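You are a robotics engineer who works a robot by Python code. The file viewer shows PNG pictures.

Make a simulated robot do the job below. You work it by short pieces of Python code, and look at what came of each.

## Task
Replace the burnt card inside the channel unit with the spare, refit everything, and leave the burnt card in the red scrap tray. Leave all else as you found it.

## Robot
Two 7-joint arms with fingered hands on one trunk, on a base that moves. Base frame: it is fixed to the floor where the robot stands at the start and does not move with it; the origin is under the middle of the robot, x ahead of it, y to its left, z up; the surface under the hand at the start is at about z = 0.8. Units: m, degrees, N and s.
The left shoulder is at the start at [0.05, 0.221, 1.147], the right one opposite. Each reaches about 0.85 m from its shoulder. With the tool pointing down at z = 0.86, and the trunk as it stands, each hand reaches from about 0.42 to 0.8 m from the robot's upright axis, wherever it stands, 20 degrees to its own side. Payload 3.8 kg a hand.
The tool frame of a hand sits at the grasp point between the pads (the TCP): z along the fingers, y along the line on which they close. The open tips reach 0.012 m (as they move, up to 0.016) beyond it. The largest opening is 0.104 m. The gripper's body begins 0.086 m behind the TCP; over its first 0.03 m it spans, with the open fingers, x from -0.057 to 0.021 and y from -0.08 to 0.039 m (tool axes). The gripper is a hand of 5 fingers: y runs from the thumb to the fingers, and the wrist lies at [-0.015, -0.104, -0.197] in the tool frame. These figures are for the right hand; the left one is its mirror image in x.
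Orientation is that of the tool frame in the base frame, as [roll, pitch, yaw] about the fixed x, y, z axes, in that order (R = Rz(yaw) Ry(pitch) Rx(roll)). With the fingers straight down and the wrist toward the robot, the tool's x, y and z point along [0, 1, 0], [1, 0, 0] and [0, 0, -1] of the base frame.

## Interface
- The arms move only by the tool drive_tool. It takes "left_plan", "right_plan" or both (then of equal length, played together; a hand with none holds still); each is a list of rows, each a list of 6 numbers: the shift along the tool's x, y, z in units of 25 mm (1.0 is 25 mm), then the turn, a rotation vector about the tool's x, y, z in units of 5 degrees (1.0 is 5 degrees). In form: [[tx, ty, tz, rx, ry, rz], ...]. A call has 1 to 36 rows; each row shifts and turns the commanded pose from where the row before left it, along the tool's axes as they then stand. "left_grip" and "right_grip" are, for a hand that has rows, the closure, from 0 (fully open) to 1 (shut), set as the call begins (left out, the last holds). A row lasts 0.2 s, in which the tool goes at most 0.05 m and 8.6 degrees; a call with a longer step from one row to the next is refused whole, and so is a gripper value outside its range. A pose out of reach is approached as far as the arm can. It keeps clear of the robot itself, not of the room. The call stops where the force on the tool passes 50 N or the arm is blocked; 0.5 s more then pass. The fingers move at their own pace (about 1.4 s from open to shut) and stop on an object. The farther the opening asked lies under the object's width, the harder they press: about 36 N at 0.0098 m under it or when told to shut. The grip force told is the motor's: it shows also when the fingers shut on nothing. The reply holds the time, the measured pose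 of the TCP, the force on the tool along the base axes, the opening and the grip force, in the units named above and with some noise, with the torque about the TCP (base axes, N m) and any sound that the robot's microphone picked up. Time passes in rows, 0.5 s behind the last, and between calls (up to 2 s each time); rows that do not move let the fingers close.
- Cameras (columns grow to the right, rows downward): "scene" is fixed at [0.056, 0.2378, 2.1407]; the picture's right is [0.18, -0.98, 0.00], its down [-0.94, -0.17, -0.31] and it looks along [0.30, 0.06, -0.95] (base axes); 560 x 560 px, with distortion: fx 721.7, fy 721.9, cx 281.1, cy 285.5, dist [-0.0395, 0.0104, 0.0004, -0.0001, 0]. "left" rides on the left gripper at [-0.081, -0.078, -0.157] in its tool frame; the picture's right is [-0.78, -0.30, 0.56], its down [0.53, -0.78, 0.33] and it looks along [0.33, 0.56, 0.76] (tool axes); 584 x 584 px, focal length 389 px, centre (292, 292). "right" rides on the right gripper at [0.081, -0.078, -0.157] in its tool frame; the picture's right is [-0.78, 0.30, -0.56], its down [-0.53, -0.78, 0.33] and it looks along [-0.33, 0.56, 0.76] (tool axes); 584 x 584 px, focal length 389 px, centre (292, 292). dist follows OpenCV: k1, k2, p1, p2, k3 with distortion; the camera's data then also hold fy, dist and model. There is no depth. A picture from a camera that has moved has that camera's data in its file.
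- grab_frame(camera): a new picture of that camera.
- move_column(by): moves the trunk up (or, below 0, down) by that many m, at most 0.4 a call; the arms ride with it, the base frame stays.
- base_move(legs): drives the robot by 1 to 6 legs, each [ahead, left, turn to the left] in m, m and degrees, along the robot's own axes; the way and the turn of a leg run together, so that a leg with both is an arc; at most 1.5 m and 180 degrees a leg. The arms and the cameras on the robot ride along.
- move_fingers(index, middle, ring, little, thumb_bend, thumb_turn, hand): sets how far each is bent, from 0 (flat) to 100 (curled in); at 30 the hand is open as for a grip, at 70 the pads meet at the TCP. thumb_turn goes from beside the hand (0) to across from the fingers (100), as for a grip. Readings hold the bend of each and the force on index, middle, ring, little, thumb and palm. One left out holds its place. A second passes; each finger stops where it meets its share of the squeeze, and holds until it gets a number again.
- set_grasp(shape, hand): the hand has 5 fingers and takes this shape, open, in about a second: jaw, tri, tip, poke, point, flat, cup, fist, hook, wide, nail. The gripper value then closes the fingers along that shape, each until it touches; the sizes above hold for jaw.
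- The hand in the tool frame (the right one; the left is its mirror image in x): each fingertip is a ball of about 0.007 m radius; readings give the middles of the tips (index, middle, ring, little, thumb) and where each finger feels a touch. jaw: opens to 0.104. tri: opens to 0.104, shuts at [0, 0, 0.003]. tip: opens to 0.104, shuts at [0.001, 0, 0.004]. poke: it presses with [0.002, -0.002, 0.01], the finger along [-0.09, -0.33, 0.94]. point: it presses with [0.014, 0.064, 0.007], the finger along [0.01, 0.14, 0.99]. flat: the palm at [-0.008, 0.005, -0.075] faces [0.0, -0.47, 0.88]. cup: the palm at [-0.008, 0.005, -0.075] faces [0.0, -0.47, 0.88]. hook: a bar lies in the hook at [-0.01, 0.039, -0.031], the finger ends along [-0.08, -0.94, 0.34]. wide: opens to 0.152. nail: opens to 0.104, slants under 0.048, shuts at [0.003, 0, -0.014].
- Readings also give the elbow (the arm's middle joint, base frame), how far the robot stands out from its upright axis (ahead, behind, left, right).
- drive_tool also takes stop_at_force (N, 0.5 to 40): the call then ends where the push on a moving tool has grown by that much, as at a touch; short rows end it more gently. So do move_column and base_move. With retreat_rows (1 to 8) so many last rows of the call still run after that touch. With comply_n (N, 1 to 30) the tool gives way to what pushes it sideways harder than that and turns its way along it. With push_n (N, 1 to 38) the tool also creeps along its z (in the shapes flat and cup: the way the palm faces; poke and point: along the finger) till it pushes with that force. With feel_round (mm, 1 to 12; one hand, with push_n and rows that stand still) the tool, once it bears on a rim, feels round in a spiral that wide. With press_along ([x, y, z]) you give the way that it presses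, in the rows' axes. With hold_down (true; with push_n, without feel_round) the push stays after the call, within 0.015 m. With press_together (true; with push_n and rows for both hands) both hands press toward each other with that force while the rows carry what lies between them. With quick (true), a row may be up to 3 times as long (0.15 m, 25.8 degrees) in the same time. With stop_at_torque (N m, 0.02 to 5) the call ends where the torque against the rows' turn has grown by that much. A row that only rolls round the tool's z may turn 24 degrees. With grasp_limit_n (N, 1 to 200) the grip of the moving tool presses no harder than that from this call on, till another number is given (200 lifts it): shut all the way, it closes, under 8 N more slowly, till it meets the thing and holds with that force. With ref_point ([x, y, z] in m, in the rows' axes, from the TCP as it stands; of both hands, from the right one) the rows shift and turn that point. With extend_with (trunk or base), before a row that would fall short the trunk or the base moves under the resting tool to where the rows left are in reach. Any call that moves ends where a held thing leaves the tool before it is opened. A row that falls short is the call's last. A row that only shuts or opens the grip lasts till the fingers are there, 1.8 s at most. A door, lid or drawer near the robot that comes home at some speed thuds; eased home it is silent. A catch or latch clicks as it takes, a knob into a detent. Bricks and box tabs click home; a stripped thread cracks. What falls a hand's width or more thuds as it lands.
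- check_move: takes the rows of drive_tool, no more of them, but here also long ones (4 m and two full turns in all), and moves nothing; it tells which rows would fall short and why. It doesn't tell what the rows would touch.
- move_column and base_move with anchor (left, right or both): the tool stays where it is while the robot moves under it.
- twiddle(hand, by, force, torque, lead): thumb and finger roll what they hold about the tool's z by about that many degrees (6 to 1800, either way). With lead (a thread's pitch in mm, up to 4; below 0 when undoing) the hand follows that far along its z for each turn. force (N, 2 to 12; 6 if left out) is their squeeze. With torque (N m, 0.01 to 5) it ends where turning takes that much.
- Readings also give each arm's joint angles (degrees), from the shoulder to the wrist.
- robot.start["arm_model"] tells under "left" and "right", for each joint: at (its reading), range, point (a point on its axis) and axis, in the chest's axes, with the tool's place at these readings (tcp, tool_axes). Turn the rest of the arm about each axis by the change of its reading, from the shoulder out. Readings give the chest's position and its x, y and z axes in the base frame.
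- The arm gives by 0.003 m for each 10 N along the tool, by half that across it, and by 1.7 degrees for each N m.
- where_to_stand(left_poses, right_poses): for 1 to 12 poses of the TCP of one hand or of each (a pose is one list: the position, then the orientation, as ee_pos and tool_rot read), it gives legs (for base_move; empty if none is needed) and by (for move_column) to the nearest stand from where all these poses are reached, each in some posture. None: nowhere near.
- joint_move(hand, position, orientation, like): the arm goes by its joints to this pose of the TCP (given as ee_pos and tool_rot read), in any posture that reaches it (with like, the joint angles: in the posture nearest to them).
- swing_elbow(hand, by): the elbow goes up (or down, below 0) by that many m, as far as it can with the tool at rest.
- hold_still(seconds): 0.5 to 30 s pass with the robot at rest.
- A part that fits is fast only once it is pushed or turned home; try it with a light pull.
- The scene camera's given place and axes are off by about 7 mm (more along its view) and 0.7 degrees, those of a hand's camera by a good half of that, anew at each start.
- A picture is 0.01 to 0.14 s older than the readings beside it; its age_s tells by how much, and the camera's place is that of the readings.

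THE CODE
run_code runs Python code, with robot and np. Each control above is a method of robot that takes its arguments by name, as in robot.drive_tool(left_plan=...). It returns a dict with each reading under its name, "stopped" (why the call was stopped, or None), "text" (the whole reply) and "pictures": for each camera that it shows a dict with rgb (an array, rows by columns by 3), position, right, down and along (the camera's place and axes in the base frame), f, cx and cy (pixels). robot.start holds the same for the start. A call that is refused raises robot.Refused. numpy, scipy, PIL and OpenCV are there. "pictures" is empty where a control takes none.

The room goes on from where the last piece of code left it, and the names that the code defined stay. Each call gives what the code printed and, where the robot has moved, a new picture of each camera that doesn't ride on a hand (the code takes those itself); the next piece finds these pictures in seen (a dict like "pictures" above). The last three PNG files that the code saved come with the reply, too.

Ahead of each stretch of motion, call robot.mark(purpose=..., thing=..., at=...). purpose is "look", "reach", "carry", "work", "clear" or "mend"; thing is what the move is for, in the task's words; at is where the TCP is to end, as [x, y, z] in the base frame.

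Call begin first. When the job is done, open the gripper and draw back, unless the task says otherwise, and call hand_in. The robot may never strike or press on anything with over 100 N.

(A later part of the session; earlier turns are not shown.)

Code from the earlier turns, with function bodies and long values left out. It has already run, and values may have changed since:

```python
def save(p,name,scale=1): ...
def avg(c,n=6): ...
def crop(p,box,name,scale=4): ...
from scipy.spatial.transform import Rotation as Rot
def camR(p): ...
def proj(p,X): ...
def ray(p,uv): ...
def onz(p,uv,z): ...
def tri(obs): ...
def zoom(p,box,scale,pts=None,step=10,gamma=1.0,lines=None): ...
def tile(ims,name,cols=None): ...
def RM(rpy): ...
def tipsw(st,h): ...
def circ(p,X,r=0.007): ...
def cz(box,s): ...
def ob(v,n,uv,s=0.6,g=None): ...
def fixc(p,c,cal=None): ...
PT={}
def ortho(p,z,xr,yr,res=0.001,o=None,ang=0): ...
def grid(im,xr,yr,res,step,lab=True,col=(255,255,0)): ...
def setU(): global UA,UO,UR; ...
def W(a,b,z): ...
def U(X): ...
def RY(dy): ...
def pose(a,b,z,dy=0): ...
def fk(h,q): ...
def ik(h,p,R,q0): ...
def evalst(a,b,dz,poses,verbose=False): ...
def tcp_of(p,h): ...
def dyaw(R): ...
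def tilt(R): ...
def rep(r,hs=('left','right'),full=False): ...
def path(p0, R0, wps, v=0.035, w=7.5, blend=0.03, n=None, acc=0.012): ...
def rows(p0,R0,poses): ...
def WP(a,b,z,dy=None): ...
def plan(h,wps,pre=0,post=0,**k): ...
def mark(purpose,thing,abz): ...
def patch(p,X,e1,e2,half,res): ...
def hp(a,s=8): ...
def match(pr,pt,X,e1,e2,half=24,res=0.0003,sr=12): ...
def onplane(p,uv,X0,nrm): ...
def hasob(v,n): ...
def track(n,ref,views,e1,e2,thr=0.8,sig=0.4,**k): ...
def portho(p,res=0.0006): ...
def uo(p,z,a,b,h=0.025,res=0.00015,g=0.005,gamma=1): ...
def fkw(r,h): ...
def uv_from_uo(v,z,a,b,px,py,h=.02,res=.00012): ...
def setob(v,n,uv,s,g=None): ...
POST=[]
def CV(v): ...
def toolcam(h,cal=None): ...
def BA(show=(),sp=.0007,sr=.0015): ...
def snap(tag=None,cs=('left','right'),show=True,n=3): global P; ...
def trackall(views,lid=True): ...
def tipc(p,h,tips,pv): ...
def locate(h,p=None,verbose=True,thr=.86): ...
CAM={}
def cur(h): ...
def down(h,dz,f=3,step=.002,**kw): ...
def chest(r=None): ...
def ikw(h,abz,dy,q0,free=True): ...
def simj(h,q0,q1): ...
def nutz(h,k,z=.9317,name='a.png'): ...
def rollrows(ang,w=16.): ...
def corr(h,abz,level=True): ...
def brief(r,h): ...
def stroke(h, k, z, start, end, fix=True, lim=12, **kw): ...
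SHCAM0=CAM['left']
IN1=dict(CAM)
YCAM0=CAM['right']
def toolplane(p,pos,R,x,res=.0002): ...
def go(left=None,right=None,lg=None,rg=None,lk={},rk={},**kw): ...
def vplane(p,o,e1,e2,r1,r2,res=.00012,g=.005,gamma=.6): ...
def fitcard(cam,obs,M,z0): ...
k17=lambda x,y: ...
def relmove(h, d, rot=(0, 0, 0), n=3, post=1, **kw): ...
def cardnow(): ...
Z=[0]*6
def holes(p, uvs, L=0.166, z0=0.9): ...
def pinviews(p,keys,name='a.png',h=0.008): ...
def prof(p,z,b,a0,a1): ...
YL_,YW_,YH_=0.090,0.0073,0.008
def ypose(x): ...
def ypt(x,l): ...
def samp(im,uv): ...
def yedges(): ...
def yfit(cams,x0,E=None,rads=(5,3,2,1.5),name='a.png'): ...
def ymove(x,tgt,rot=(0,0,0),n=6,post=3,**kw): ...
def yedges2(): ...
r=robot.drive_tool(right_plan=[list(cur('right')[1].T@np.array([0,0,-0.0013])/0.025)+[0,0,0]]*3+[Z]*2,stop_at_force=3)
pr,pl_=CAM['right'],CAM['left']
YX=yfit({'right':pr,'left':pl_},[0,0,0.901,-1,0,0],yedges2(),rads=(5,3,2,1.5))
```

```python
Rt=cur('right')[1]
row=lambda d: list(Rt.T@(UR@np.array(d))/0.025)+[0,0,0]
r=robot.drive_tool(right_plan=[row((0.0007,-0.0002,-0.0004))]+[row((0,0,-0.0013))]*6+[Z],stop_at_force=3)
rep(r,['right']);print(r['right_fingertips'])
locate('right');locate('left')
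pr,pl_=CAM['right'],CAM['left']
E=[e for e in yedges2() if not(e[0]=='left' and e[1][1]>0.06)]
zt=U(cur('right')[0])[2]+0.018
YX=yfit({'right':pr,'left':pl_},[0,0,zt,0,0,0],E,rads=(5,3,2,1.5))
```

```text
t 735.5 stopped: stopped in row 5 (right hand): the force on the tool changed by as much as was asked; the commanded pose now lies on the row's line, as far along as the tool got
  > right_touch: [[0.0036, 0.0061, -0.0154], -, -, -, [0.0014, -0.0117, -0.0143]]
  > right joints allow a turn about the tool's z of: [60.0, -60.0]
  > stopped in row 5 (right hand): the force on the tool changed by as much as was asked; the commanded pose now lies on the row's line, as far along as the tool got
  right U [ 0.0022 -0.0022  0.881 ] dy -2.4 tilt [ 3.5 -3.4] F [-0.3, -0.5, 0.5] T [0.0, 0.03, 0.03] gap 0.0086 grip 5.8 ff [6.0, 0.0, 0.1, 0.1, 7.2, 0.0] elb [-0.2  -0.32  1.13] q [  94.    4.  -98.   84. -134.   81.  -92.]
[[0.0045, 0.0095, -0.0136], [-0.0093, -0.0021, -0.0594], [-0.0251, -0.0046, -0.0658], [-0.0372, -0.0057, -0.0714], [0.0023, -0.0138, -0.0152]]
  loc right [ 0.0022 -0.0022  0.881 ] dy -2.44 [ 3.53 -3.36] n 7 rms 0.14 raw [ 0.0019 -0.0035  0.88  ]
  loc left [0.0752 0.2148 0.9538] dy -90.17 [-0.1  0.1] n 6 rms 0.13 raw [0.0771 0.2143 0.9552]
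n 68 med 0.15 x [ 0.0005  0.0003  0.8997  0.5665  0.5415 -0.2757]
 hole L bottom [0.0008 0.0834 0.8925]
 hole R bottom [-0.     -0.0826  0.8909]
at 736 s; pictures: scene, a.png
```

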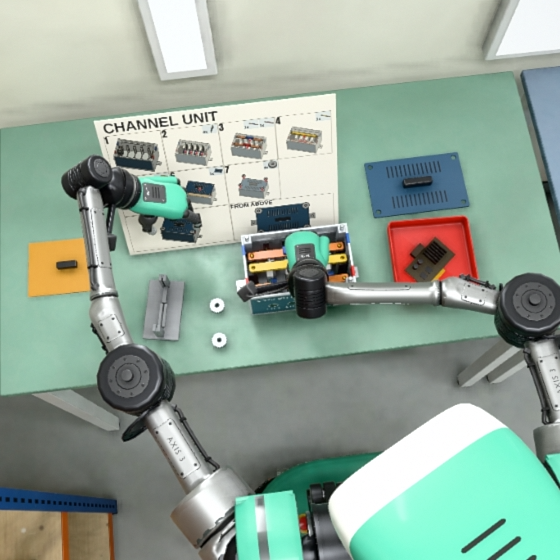

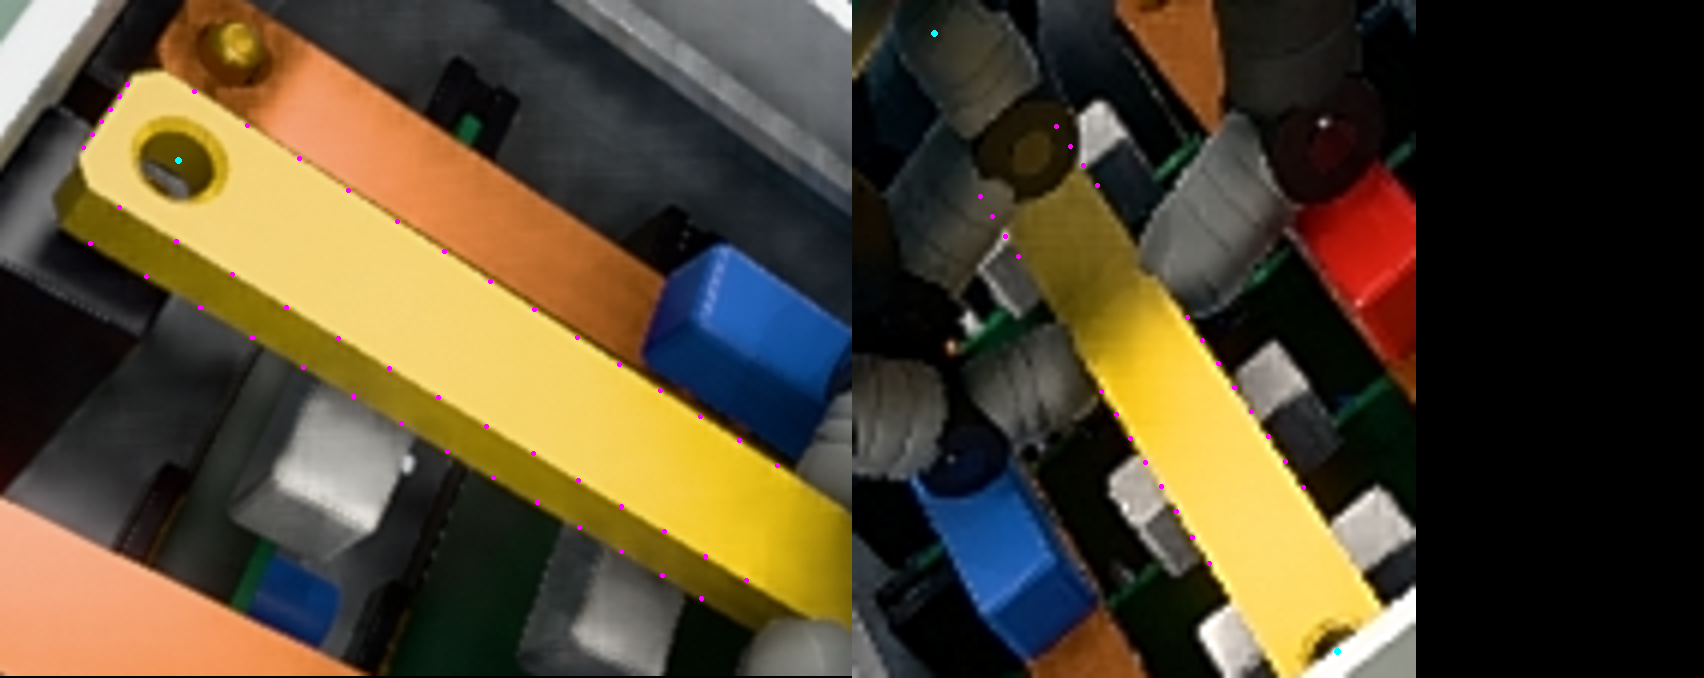

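```python
Rt=cur('right')[1]
r=robot.drive_tool(right_plan=[row((-0.0005,-0.0005,-0.0006))]+[row((0,0,-0.0013))]*5+[Z],stop_at_force=6)
rep(r,['right']);print(r['right_fingertips'])
locate('right');locate('left')
pr,pl_=CAM['right'],CAM['left']
zt=U(cur('right')[0])[2]+0.0185
YX=yfit({'right':pr,'left':pl_},[0,0,zt,0,0,0],E,rads=(5,3,2,1.5))
```

```text
t 737.2 stopped: stopped in row 6 (right hand): the force on the tool changed by as much as was asked; the commanded pose now lies on the row's line, as far along as the tool got
  > right_touch: [[0.0038, 0.006, -0.0141], -, -, -, [0.0024, -0.0126, -0.0142]]
  > right joints allow a turn about the tool's z of: [60.0, -60.0]
  > stopped in row 6 (right hand): the force on the tool changed by as much as was asked; the commanded pose now lies on the row's line, as far along as the tool got
  right U [ 0.0018 -0.0024  0.8809] dy -2.5 tilt [ 3.5 -3.4] F [0.5, 0.3, 1.6] T [0.0, 0.08, -0.01] gap 0.0086 grip 6.2 ff [6.0, 0.1, 0.0, 0.1, 8.0, 0.0] elb [-0.2  -0.32  1.13] q [  94.    4.  -98.   84. -134.   81.  -92.]
[[0.0045, 0.0095, -0.0136], [-0.0093, -0.0021, -0.0594], [-0.0251, -0.0046, -0.0658], [-0.0372, -0.0057, -0.0714], [0.0023, -0.0138, -0.0152]]
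  loc right [ 0.0018 -0.0024  0.8809] dy -2.47 [ 3.48 -3.36] n 7 rms 0.11 raw [ 0.0015 -0.0037  0.8799]
  loc left [0.0752 0.2147 0.9539] dy -90.17 [-0.09  0.11] n 6 rms 0.13 raw [0.077  0.2142 0.9555]
n 70 med 0.24 x [0.0003 0.0003 0.8992 0.5313 0.7089 0.2465]
 hole L bottom [-0.0001  0.0833  0.892 ]
 hole R bottom [ 0.0006 -0.0826  0.8904]
at 737 s; pictures: scene, a.png
```

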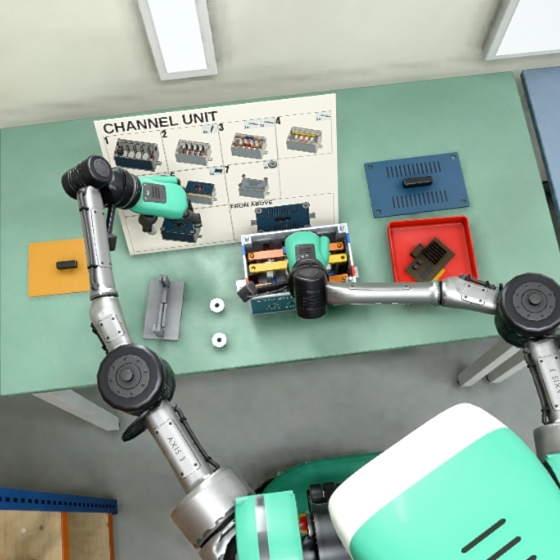

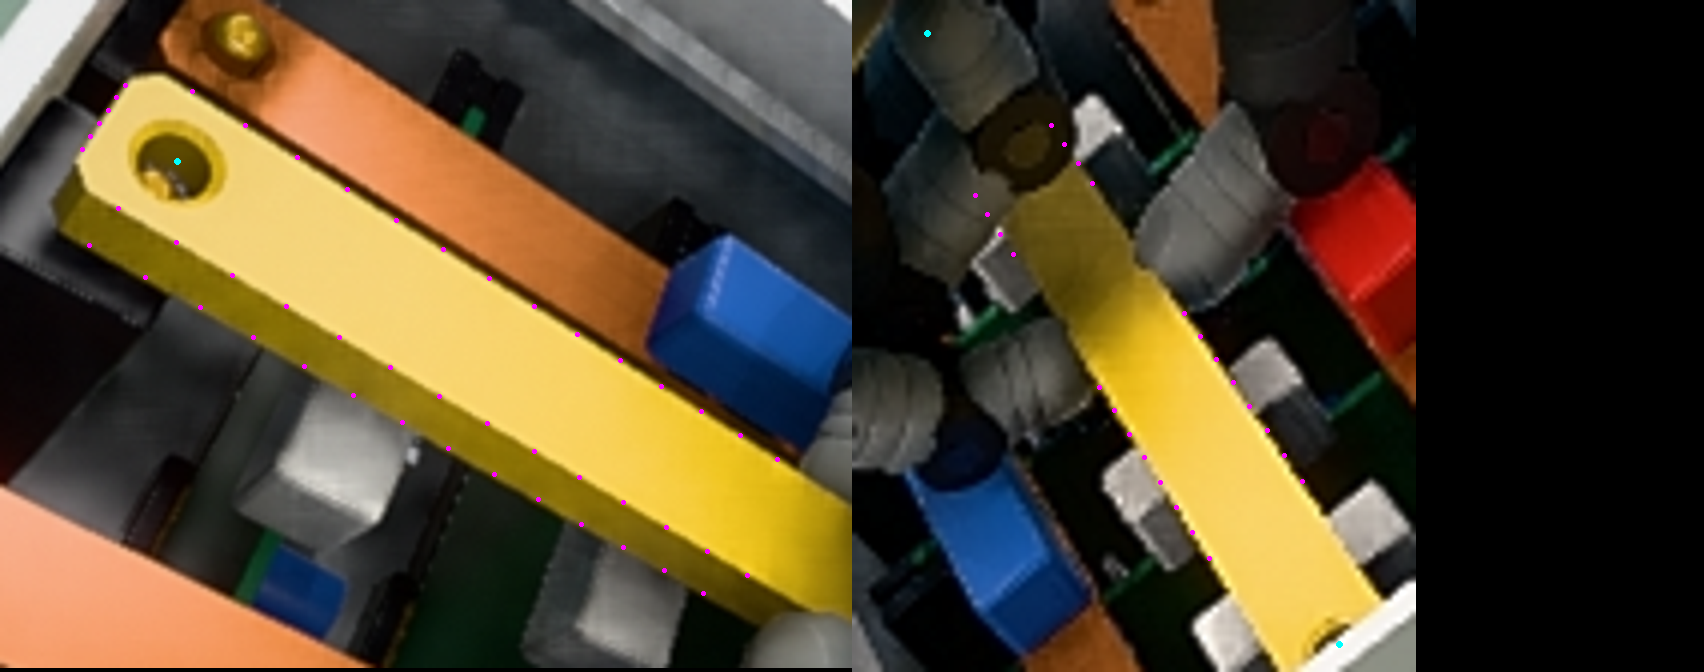

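```python
Rt=cur('right')[1]
mark('clear','yellow bar',(0.002,-0.002,0.893))
r=robot.drive_tool(right_plan=[Z,row((0.0008,0,0.002)),row((0,0,0.001)),Z,Z],right_grip=0.84)
rep(r,['right']);print(r['right_fingertips'])
locate('right');locate('left')
pr,pl_=CAM['right'],CAM['left']
save(pr,'r.png',1.5)
YX=yfit({'right':pr,'left':pl_},[0,0,0.896,0,0,0],E,rads=(7,4,2,1.5))
```

```text
t 739.3 stopped: None
  > left_mean force: [-0.14, 0.05, -0.13]
  > right_mean force: [0.2, 0.15, -0.02]
  > right joints allow a turn about the tool's z of: [60.0, -60.0]
  right U [ 0.0021 -0.0027  0.8836] dy -2.5 tilt [ 3.6 -3.4] F [-0.5, -0.4, -0.1] T [-0.02, 0.03, 0.0] gap 0.0183 grip 0.0 ff [0.0, 0.0, 0.1, 0.0, 0.0, 0.1] elb [-0.2  -0.32  1.12] q [  95.    4.  -98.   84. -134.   81.  -92.]
[[0.0031, 0.0153, -0.0131], [-0.0088, -0.0037, -0.0483], [-0.0246, -0.0065, -0.0572], [-0.0359, -0.008, -0.0637], [0.0021, -0.0166, -0.0144]]
  loc right [ 0.0021 -0.0027  0.8836] dy -2.52 [ 3.55 -3.39] n 10 rms 0.17 raw [ 0.0026 -0.0033  0.8836]
  loc left [0.0753 0.2149 0.954 ] dy -90.17 [-0.09  0.09] n 6 rms 0.14 raw [0.0772 0.2144 0.9554]
n 71 med 0.15 x [ 0.0005  0.0005  0.8946 -0.0475  1.6226  0.0053]
 hole L bottom [0.0003 0.0835 0.8866]
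 hole R bottom [ 0.0003 -0.0825  0.8867]
at 739 s; pictures: scene, r.png, a.png
```

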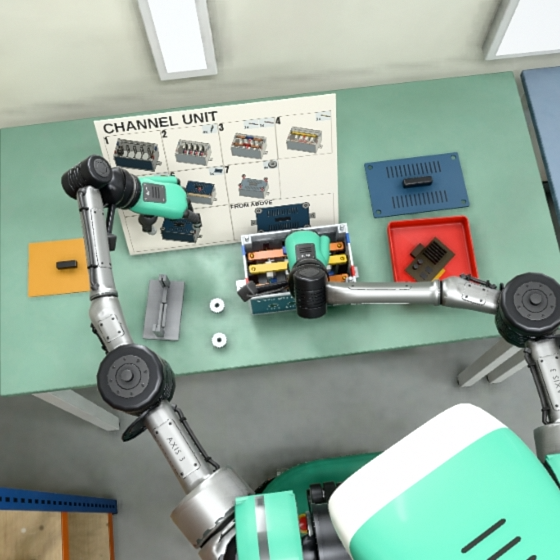

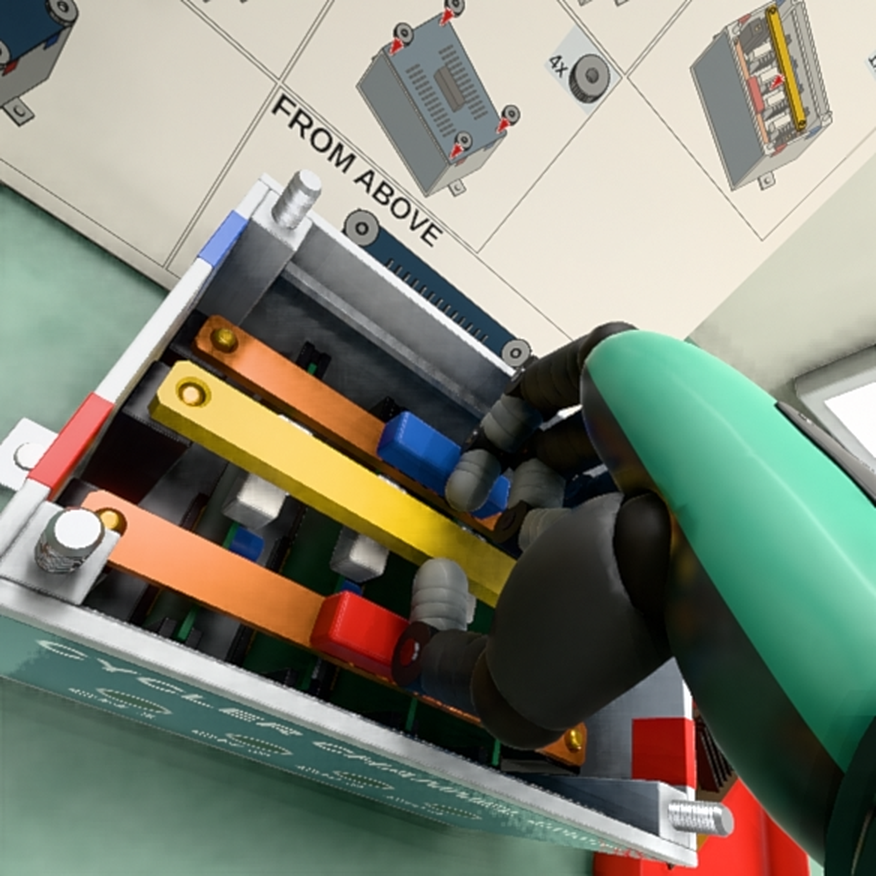

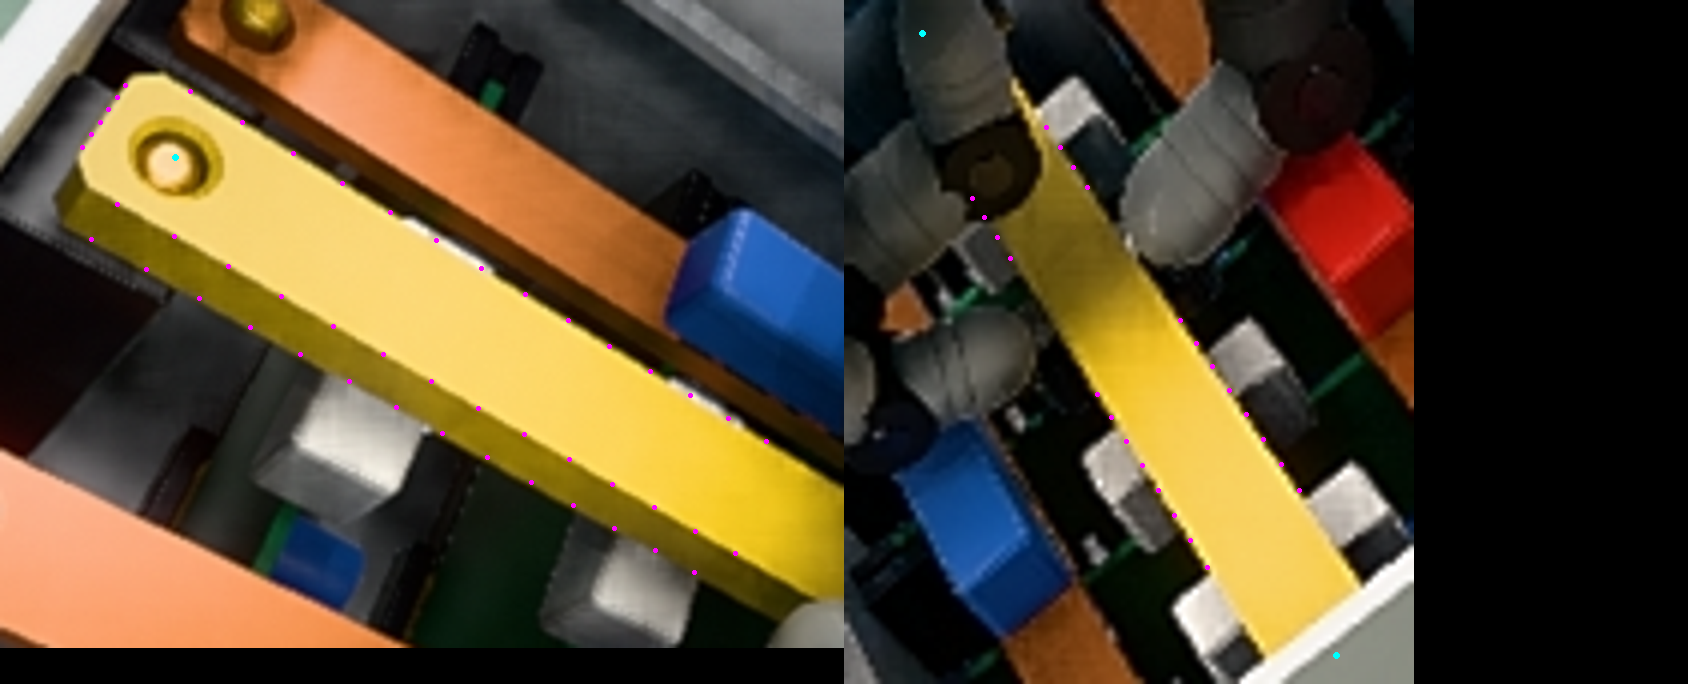

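```python
Eo=[e for e in yedges2() if e[0]=='right' and e[1][1]>0.03]+[('left',(s_*YW_,b,0),(0,1,0)) for s_ in (-1,1) for b in np.linspace(0.0,0.075,12)]
x0_=yfit({'right':YCAM0,'left':IN1['left']},[0,0,0.894,0,0,0],Eo,rads=(4,2,1.5),name='b.png')
tile([uo(YCAM0,0.894,0,0.078,0.016,0.00007,0.05),uo(pr,0.894,0,0.078,0.016,0.00007,0.05)],'a.png',2)
```

```text
n 60 med 0.24 x [-0.0016  0.0003  0.8989 -1.9899  3.12   -0.7438]
 hole L bottom [-0.0011  0.083   0.888 ]
 hole R bottom [-0.003  -0.0829  0.8938]
at 739 s; pictures: b.png, a.png
```

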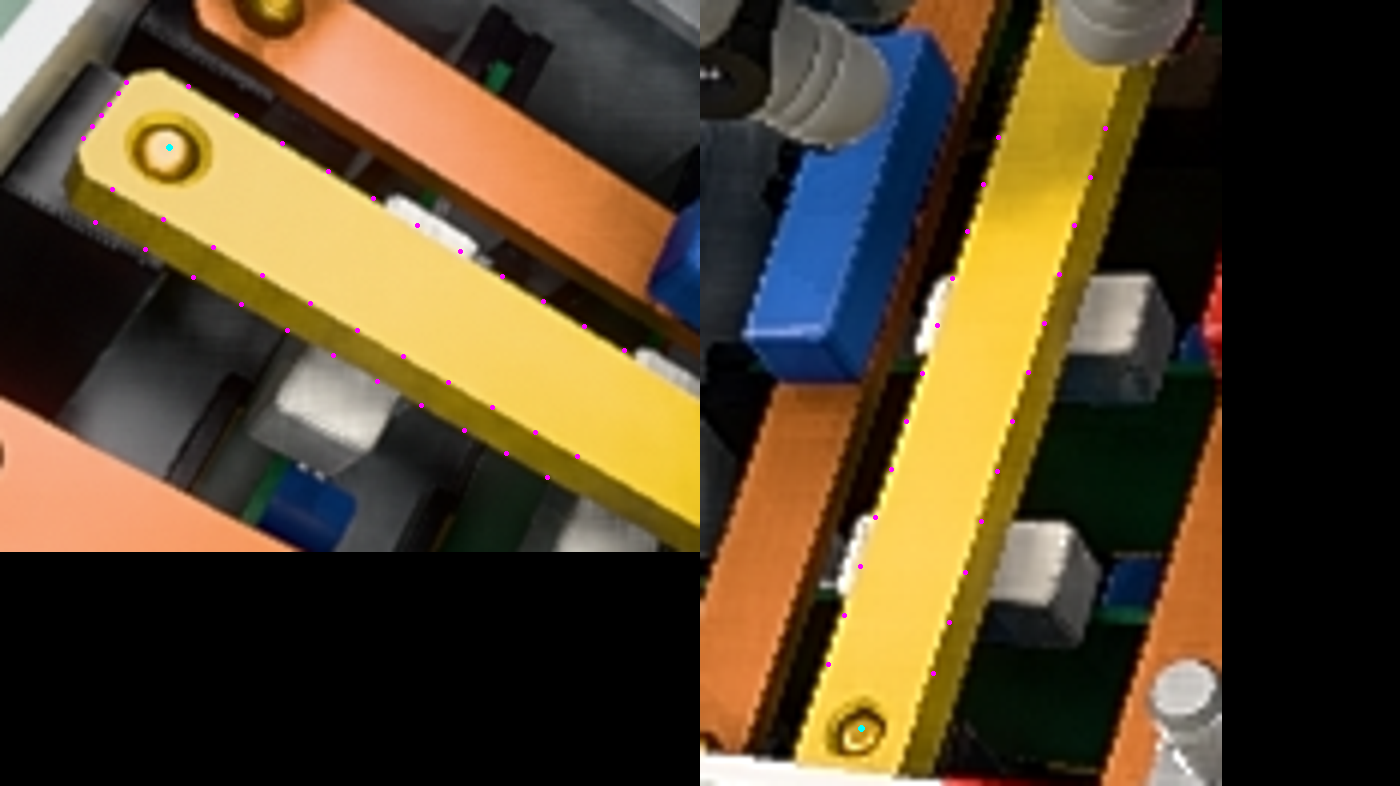

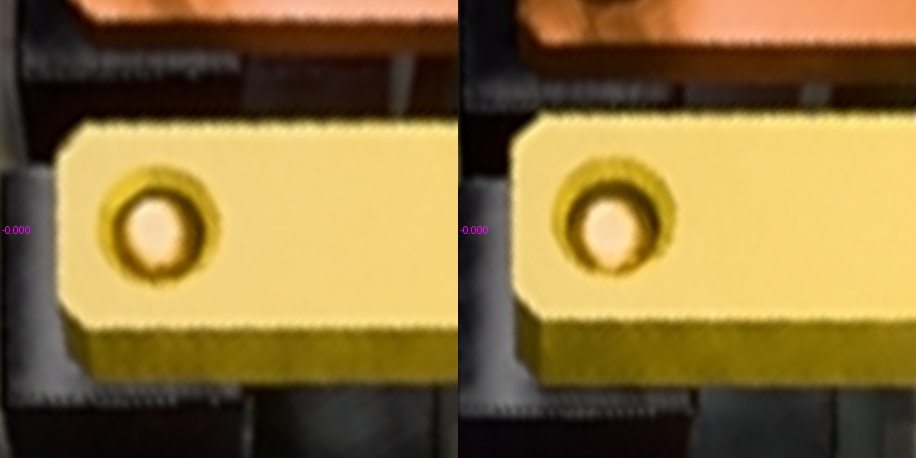

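```python
mark('work','yellow bar',(0.002,-0.003,0.887))
Rt=cur('right')[1]
r=robot.drive_tool(right_plan=[row((0,0,0.005)),row((0,0,0.003))])
r=robot.drive_tool(right_plan=[Z]+[row((0,0,-0.0015))]*6,right_grip=1,grasp_limit_n=6,stop_at_force=7)
rep(r,['right']);print(r['right_fingertips'])
locate('right');locate('left')
pr,pl_=CAM['right'],CAM['left']
YX=yfit({'right':pr,'left':pl_},[0,0,0.8946,0,0,0],E,rads=(3,2,1.5))
tile([uo(YCAM0,0.894,0,0.078,0.016,0.00007,0.05),uo(pr,0.894,0,0.078,0.016,0.00007,0.05)],'b.png',2)
```

```text
t 743.3 stopped: stopped in row 7 (right hand): the force on the tool changed by as much as was asked; the commanded pose now lies on the row's line, as far along as the tool got
  > right joints allow a turn about the tool's z of: [60.0, -60.0]
  > stopped in row 7 (right hand): the force on the tool changed by as much as was asked; the commanded pose now lies on the row's line, as far along as the tool got
  right U [ 0.0026 -0.0027  0.8867] dy -2.5 tilt [ 3.6 -3.3] F [0.0, -0.7, 1.6] T [0.0, -0.02, -0.04] gap 0.0002 grip 6.0 ff [0.1, 0.0, 0.0, 0.0, 0.1, 0.0] elb [-0.2  -0.32  1.13] q [  95.    5.  -98.   84. -134.   81.  -92.]
[[0.004, 0.003, -0.0137], [-0.0084, -0.0017, -0.058], [-0.0246, -0.0048, -0.0651], [-0.0372, -0.0047, -0.071], [0.0018, -0.0069, -0.0156]]
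  loc right [ 0.0026 -0.0027  0.8867] dy -2.49 [ 3.61 -3.34] n 12 rms 0.17 raw [ 0.0029 -0.0045  0.8863]
  loc left [0.0751 0.2148 0.954 ] dy -90.17 [-0.08  0.1 ] n 6 rms 0.13 raw [0.077  0.2142 0.9555]
n 69 med 0.22 x [ 0.0004  0.0005  0.8948 -0.2601  1.1803 -0.1027]
 hole L bottom [0.0004 0.0834 0.8864]
 hole R bottom [ 0.0001 -0.0826  0.8871]
at 743 s; pictures: scene, a.png, b.png
```

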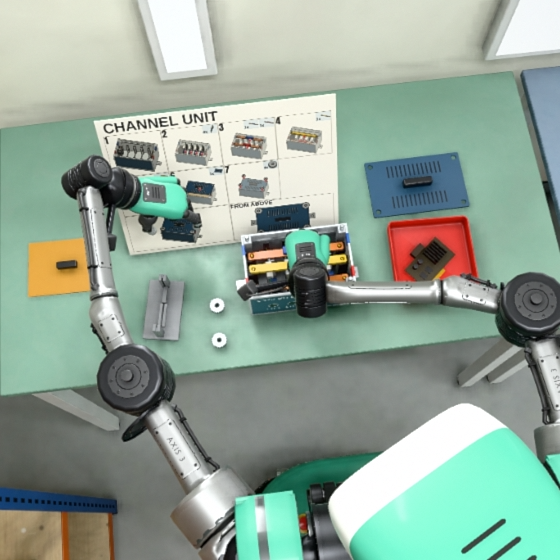

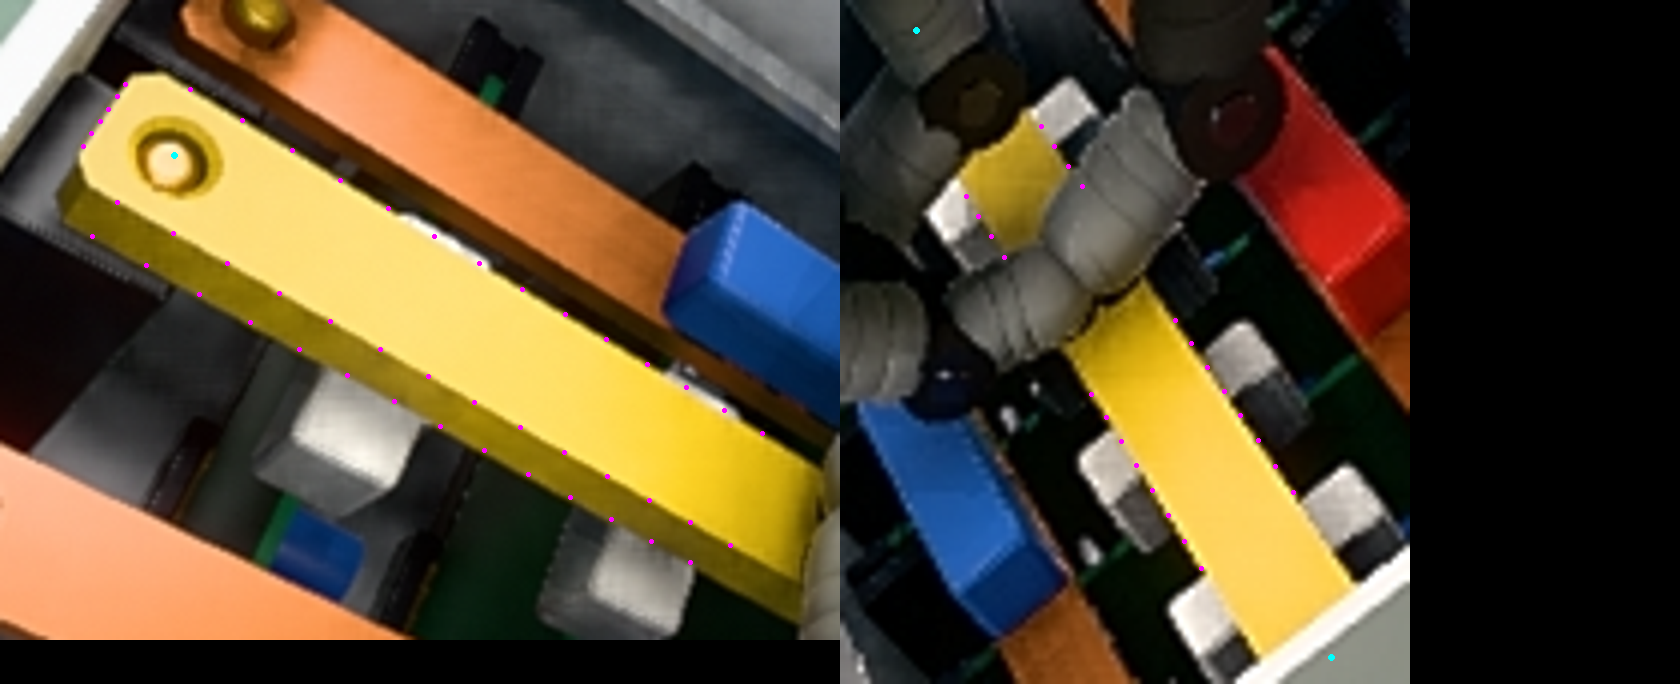

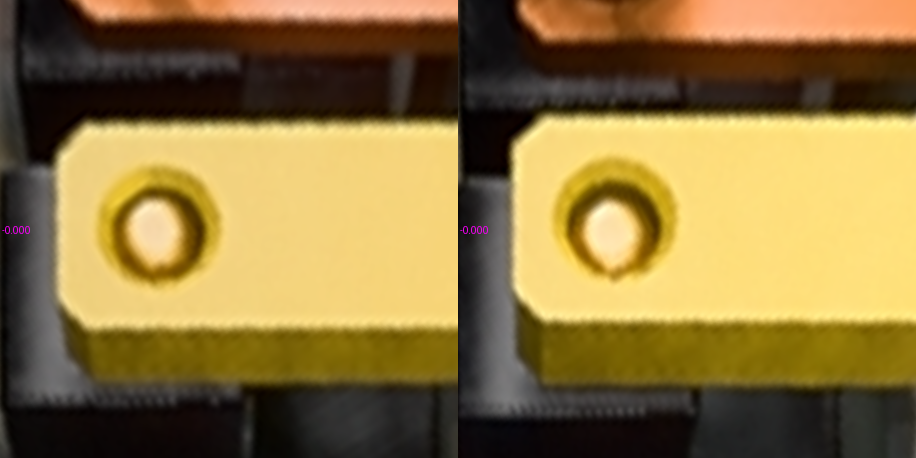

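```python
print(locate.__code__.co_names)
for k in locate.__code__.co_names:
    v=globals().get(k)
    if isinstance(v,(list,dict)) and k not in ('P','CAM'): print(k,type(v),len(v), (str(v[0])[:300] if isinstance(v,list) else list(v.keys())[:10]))
Sx=fixc(robot.grab_frame(camera='scene')['pictures']['scene'],'scene')
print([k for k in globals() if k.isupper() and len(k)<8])
```

```text
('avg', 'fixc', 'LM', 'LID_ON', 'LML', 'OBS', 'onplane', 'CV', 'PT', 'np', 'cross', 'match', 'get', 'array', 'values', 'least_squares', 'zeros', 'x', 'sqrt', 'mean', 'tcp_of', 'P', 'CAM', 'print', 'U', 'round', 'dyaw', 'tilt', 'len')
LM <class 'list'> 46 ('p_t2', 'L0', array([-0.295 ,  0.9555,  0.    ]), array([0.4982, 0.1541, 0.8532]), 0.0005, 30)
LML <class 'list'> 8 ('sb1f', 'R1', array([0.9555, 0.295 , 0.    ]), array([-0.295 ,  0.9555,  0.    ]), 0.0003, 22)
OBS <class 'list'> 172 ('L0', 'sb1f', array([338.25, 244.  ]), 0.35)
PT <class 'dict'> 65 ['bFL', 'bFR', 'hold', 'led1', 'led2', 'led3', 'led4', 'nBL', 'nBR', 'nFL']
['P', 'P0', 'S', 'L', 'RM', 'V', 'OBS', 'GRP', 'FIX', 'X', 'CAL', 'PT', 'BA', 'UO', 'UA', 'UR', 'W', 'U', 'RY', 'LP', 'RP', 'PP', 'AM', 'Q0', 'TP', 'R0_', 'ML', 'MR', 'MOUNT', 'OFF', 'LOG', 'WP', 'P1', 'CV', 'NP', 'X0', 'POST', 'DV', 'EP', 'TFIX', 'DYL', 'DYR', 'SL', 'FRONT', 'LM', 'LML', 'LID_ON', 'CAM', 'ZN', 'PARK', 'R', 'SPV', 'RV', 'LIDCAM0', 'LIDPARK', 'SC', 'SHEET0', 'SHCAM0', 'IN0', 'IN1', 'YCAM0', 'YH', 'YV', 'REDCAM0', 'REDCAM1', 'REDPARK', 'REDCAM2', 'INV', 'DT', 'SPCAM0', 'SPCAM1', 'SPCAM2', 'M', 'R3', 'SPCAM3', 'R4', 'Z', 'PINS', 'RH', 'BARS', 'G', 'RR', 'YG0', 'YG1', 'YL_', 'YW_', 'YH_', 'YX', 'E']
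at 743 s; pictures: none, as the robot has not moved
```

```python
for k,v in PT.items():
    if k.startswith('p'): print(k,U(np.array(v)).round(3),end='; ')
print(); print(POST)
tile([uo(Sx,0.816,0.086,0.449,0.11,0.0004,0.02),uo(Sx,0.823,0.171,-0.27,0.11,0.0004,0.02)],'a.png',2)
```

```text
pc1 [ 0.183 -0.086  0.965]; pc2 [ 0.136 -0.086  0.888]; p_t2 [0.22  0.209 1.031]; p_t3 [0.22  0.109 1.03 ]; p_t4 [0.22  0.006 1.03 ]; p_t5 [0.177 0.31  0.957]; p_t6 [0.177 0.209 0.956]; p_t7 [0.176 0.106 0.955]; p_tF [0.134 0.098 0.883]; p_tV [0.135 0.04  0.883]; p_b1 [0.203 0.266 1.001]; p_b3 [0.201 0.062 0.997]; p_b4 [ 0.201 -0.039  0.997]; p_b5 [0.153 0.265 0.924]; p_b6 [0.157 0.163 0.921]; p_b7 [0.154 0.062 0.919]; p_k1 [0.127 0.059 0.869]; p_k2 [ 0.127 -0.034  0.869]; p_n7 [0.176 0.025 0.953]; p_C [0.232 0.296 1.052]; p_T [0.231 0.124 1.051]; p_q1 [0.128 0.061 0.871]; p_q2 [ 0.128 -0.03   0.871]; p_q3 [0.123 0.015 0.862]; p_q5 [ 0.138 -0.085  0.888]; p_q6 [ 0.182 -0.085  0.964]; p_q7 [0.139 0.014 0.889]; p_q8 [0.182 0.014 0.964]; p_q9 [0.139 0.114 0.889]; p_q10 [ 0.22  -0.074  1.03 ]; p_q13 [0.182 0.114 0.964]; p_q14 [0.219 0.049 1.028]; 
[('p_t2', 'L0'), ('p_t3', 'L0'), ('p_t4', 'R1'), ('p_t5', 'L1'), ('p_t6', 'L1'), ('p_t7', 'R1'), ('p_tF', 'R1'), ('p_tV', 'R1'), ('p_b1', 'L1'), ('p_b3', 'R1'), ('p_b4', 'R1'), ('p_b6', 'R1'), ('p_b7', 'R1'), ('p_k1', 'R1'), ('p_k2', 'R1'), ('p_n7', 'R1'), ('p_C', 'L1'), ('p_T', 'L0')]
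at 743 s; pictures: a.png
```

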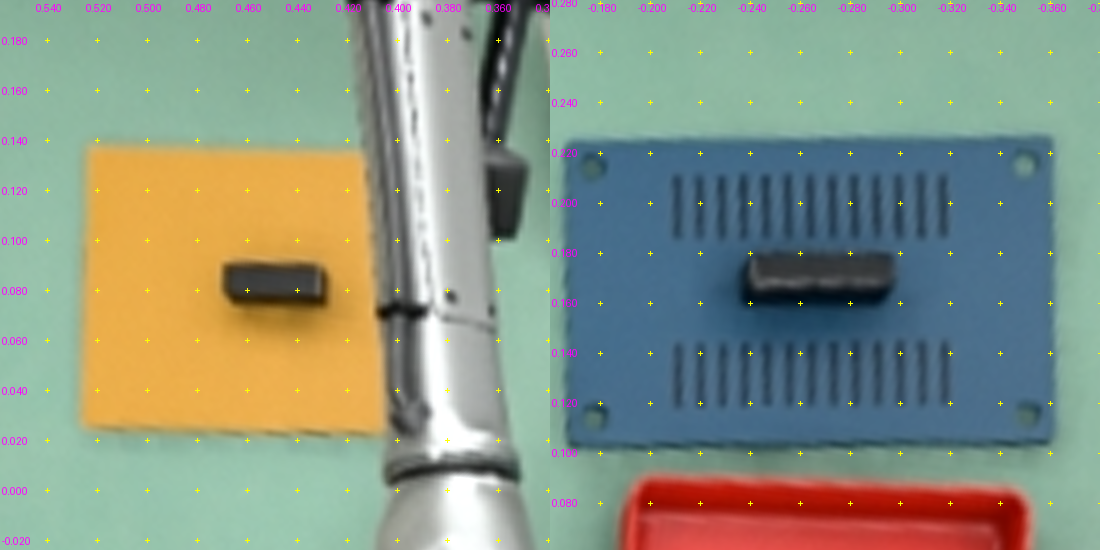

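```python
mark('reach','orange sheet',(0.085,0.45,0.816))
r=go(left=[WP(0.065,0.33,0.955,-48),WP(0.083,0.44,0.92,-5),WP(0.085,0.45,0.855,-1)],
     right=[WP(0.002,-0.003,0.935,-2),WP(0.005,-0.06,0.955,0),WP(0.04,-0.23,0.95,0),WP(0.16,-0.268,0.905,0.5),WP(0.173,-0.268,0.862,0.5)],lk=dict(post=1),rk=dict(post=1))
r=robot.set_grasp(shape='tri',hand='left')
locate('left')
p=CAM['left']; save(p,'l.png',1.5)
tile([uo(p,0.816,0.085,0.45,0.03,0.00012,0.005),uo(p,0.803,0.085,0.45,0.1,0.0004,0.02)],'a.png',2)
tile([uo(SHCAM0,0.91,0,0,0.03,0.00012,0.005)],'b.png',1)
print(r['left_fingertips'])
```

```text
t 746.8 stopped: None
  > left joints allow a turn about the tool's z of: [20.0, -90.0]
  > right joints allow a turn about the tool's z of: [60.0, -20.0]
  left U [0.0861 0.4495 0.8565] dy -1.1 tilt [-0.1  0.3] F [-0.1, 0.0, -0.6] T [-0.02, 0.05, 0.02] gap 0.0658 grip 0.0 ff [0.0, 0.0, 0.0, 0.0, 0.0, 0.1] elb [-0.32  0.36  1.12] q [ 89.  61. -94.  48. 108. -43. -22.]
  right U [ 0.1752 -0.2677  0.858 ] dy 0.5 tilt [-0.2  0.3] F [-0.1, 0.2, -0.1] T [-0.01, -0.01, 0.03] gap 0.0002 grip 5.7 ff [0.0, 0.0, 0.0, 0.0, 0.0, 0.0] elb [-0.22 -0.43  1.11] q [  90.   27.  -92.   58. -116.   51. -139.]
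  loc left [0.0859 0.4494 0.8562] dy -1.12 [-0.13  0.32] n 0 rms 0.00 raw [0.0859 0.4494 0.8562]
[[-0.0093, 0.059, 0.0037], [0.0093, 0.0557, 0.0042], [0.0256, -0.0066, -0.0548], [0.0362, -0.0078, -0.0622], [0.0006, -0.0589, 0.003]]
at 748 s; pictures: scene, l.png, a.png, b.png
```

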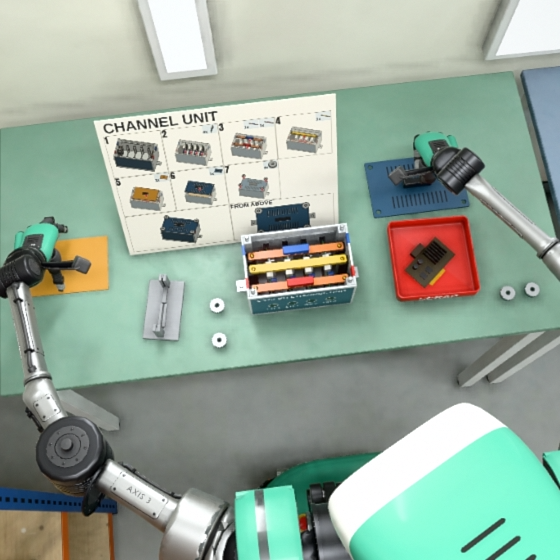

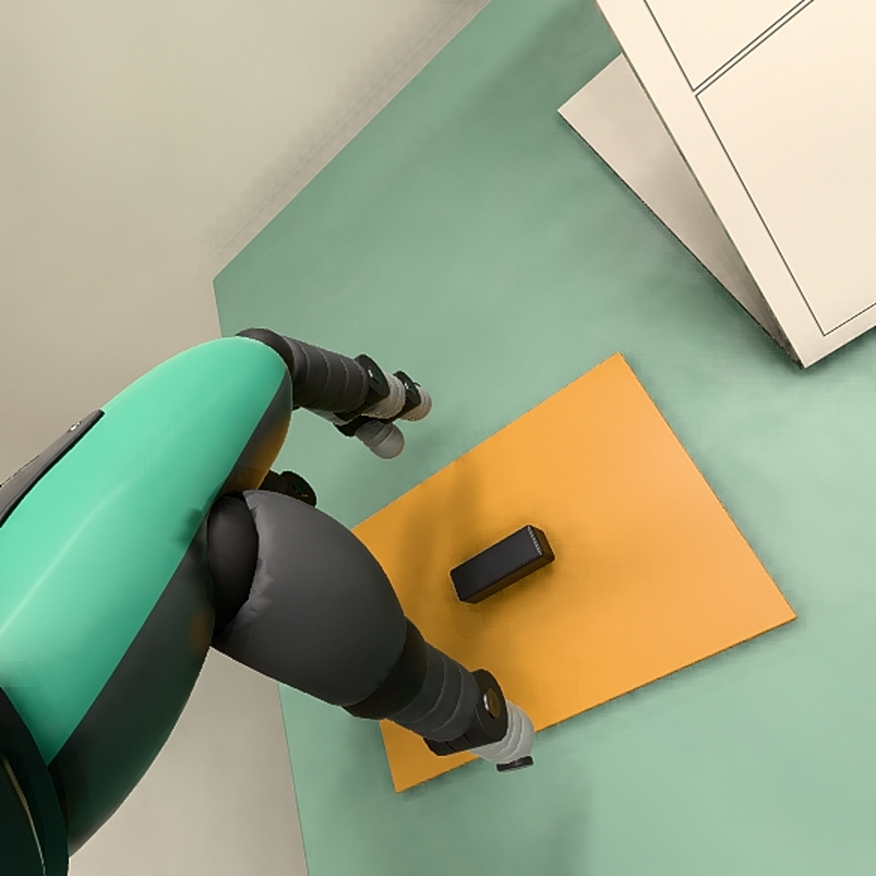

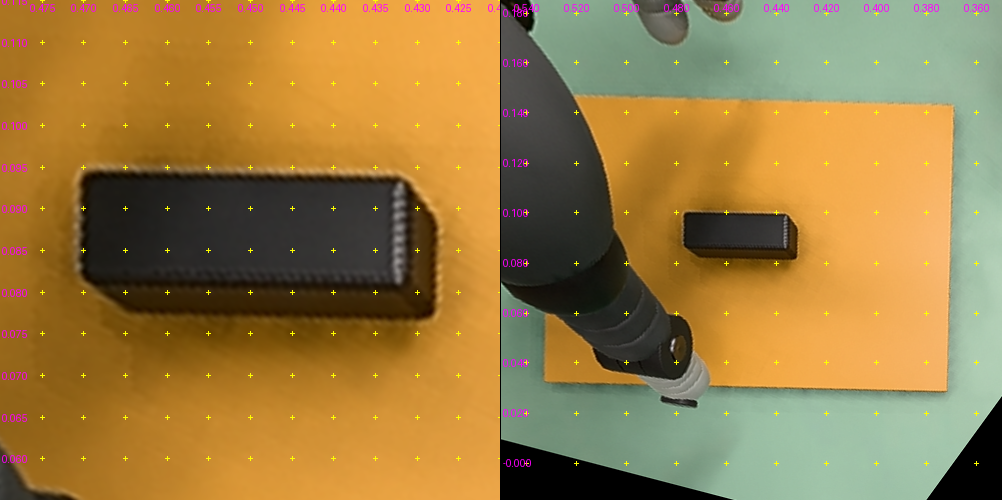

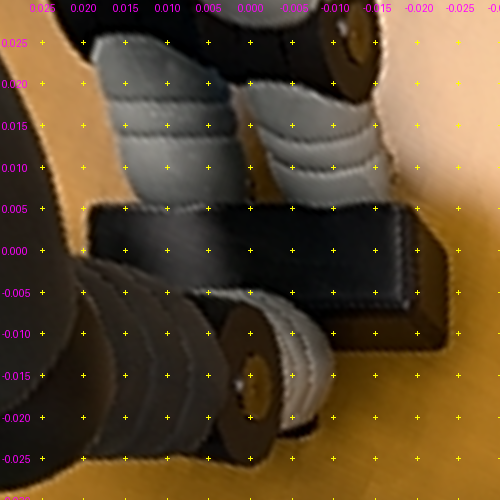

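```python
r=go(left=[WP(0.0875,0.451,0.835,-1.35),WP(0.0875,0.451,0.8155,-1.35)],lg=0.7,lk=dict(post=2))
t=U(cur('left')[0]);print(t)
dz=0.8152-t[2]
Rt=cur('left')[1]
r=robot.drive_tool(left_plan=[row((0.0875-t[0],0.451-t[1],dz)) if np.linalg.norm([0.0875-t[0],0.451-t[1],dz])>0.0015 else Z,Z,Z],left_grip=1,grasp_limit_n=16)
rep(r,['left']);print(r['left_fingertips'])
p=CAM['left']
tile([zoom(p,(200,150,584,584),2),zoom(SHCAM0,(200,150,584,584),2)],'a.png',2)
```

```text
t 749.4 stopped: None
  > left_mean force: [-0.06, -0.06, 0.63]
  > right_mean force: [0.13, 0.01, -0.15]
  > left joints allow a turn about the tool's z of: [10.0, -10.0]
  left U [0.0885 0.4511 0.8141] dy -1.2 tilt [ 0.3 -0.4] F [-0.6, 0.8, 0.4] T [0.01, -0.01, -0.01] gap 0.0259 grip 0.0 ff [0.1, 0.1, 0.0, 0.0, 0.1, 0.0] elb [-0.31  0.35  1.09] q [ 82.  57. -90.  40. 113. -40. -29.]
[0.0885 0.4511 0.8141]
t 750.6 stopped: None
  > left_mean force: [-0.11, -0.09, 2.41]
  > left_touch: [-, [0.0076, 0.0092, 0.0045], -, -, [-0.0019, -0.0129, 0.0113]]
  > right_mean force: [-0.12, 0.04, -0.14]
  > left joints allow a turn about the tool's z of: [10.0, -10.0]
  left U [0.0883 0.4532 0.8149] dy -1.1 tilt [ 0.2 -0.4] F [-0.5, -0.8, 3.6] T [-0.02, 0.07, 0.01] gap 0.0084 grip 5.8 ff [0.1, 1.2, 0.0, 0.0, 4.0, 0.0] elb [-0.31  0.35  1.09] q [ 83.  57. -91.  40. 113. -41. -29.]
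[[-0.0096, 0.0161, 0.0041], [0.0078, 0.0148, 0.0039], [0.0252, -0.0077, -0.0551], [0.0364, -0.0085, -0.0626], [0.0005, -0.0119, 0.0039]]
at 751 s; pictures: scene, a.png
```

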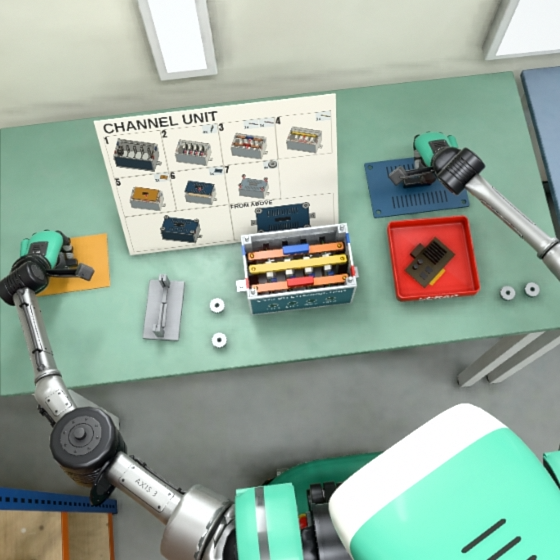

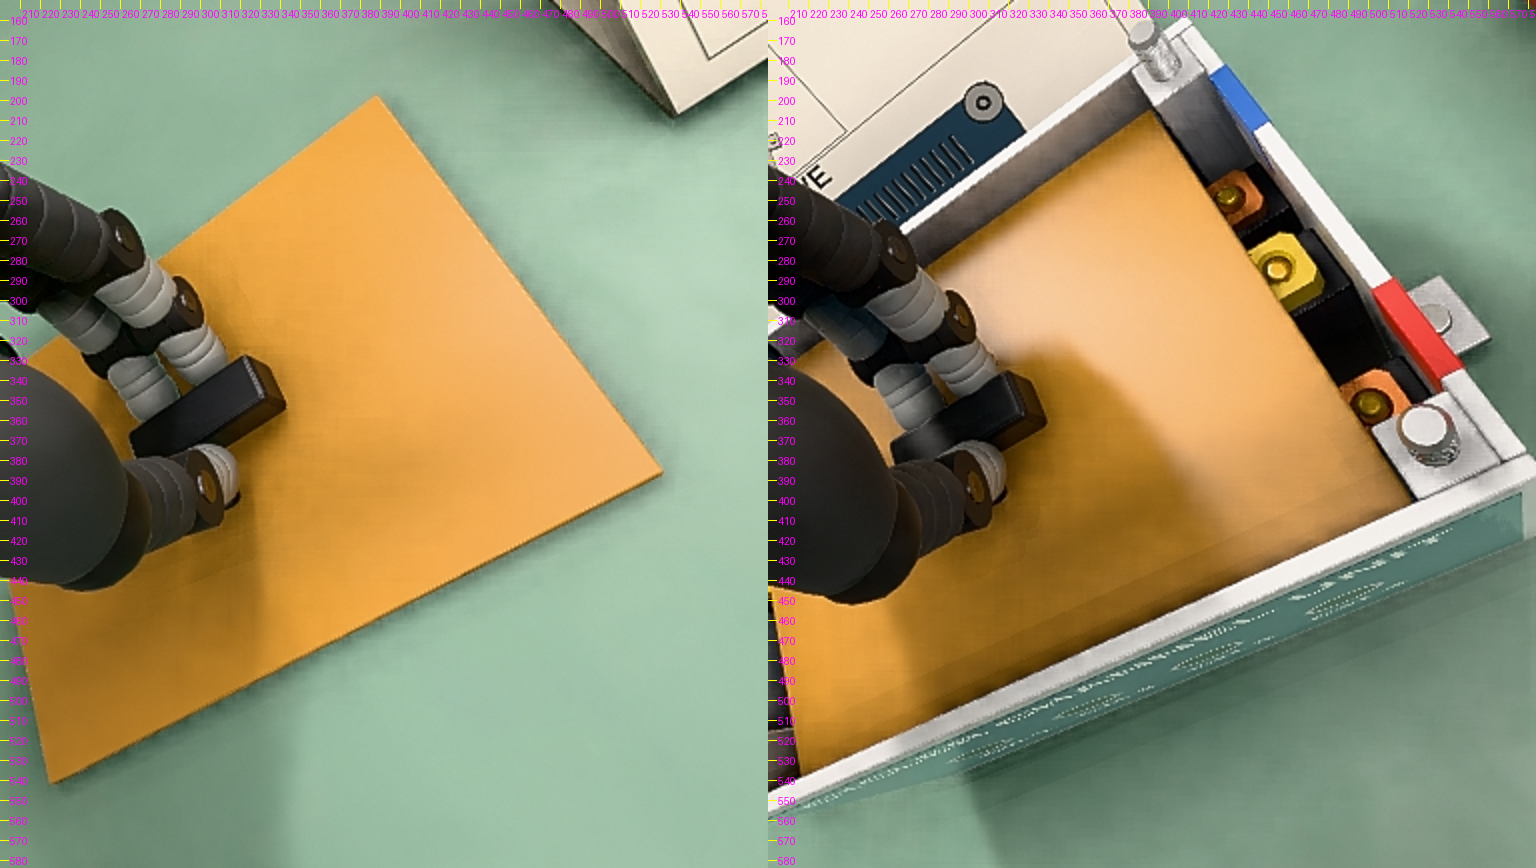

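```python
r=robot.drive_tool(left_plan=[[0,0,-0.0012/0.025,0,0,0],Z,Z,Z],left_grip=1,grasp_limit_n=16)
rep(r,['left']);print(r['left_fingertips'])
p=CAM['left']
tile([zoom(p,(200,150,584,584),2)],'a.png',1)
```

```text
t 752.5 stopped: None
  > left_mean force: [0.22, -0.25, -0.67]
  > left_touch: [[-0.0075, 0.0103, 0.0039], [0.0087, 0.0088, 0.004], -, -, [0.0005, -0.0054, 0.0032]]
  > right_mean force: [0.01, -0.21, -0.07]
  > left joints allow a turn about the tool's z of: [10.0, -10.0]
  left U [0.088  0.4512 0.8171] dy -1.2 tilt [ 0.1 -0.2] F [-0.1, 0.2, -1.0] T [0.03, 0.02, -0.02] gap 0.0101 grip 15.8 ff [6.4, 8.3, 0.0, 0.1, 15.5, 0.1] elb [-0.32  0.35  1.1 ] q [ 83.  57. -91.  41. 112. -40. -28.]
[[-0.008, 0.0141, 0.0045], [0.0083, 0.0124, 0.0036], [0.0252, -0.0045, -0.0657], [0.0378, -0.0062, -0.0706], [0.0002, -0.0099, 0.0029]]
at 752 s; pictures: scene, a.png
```

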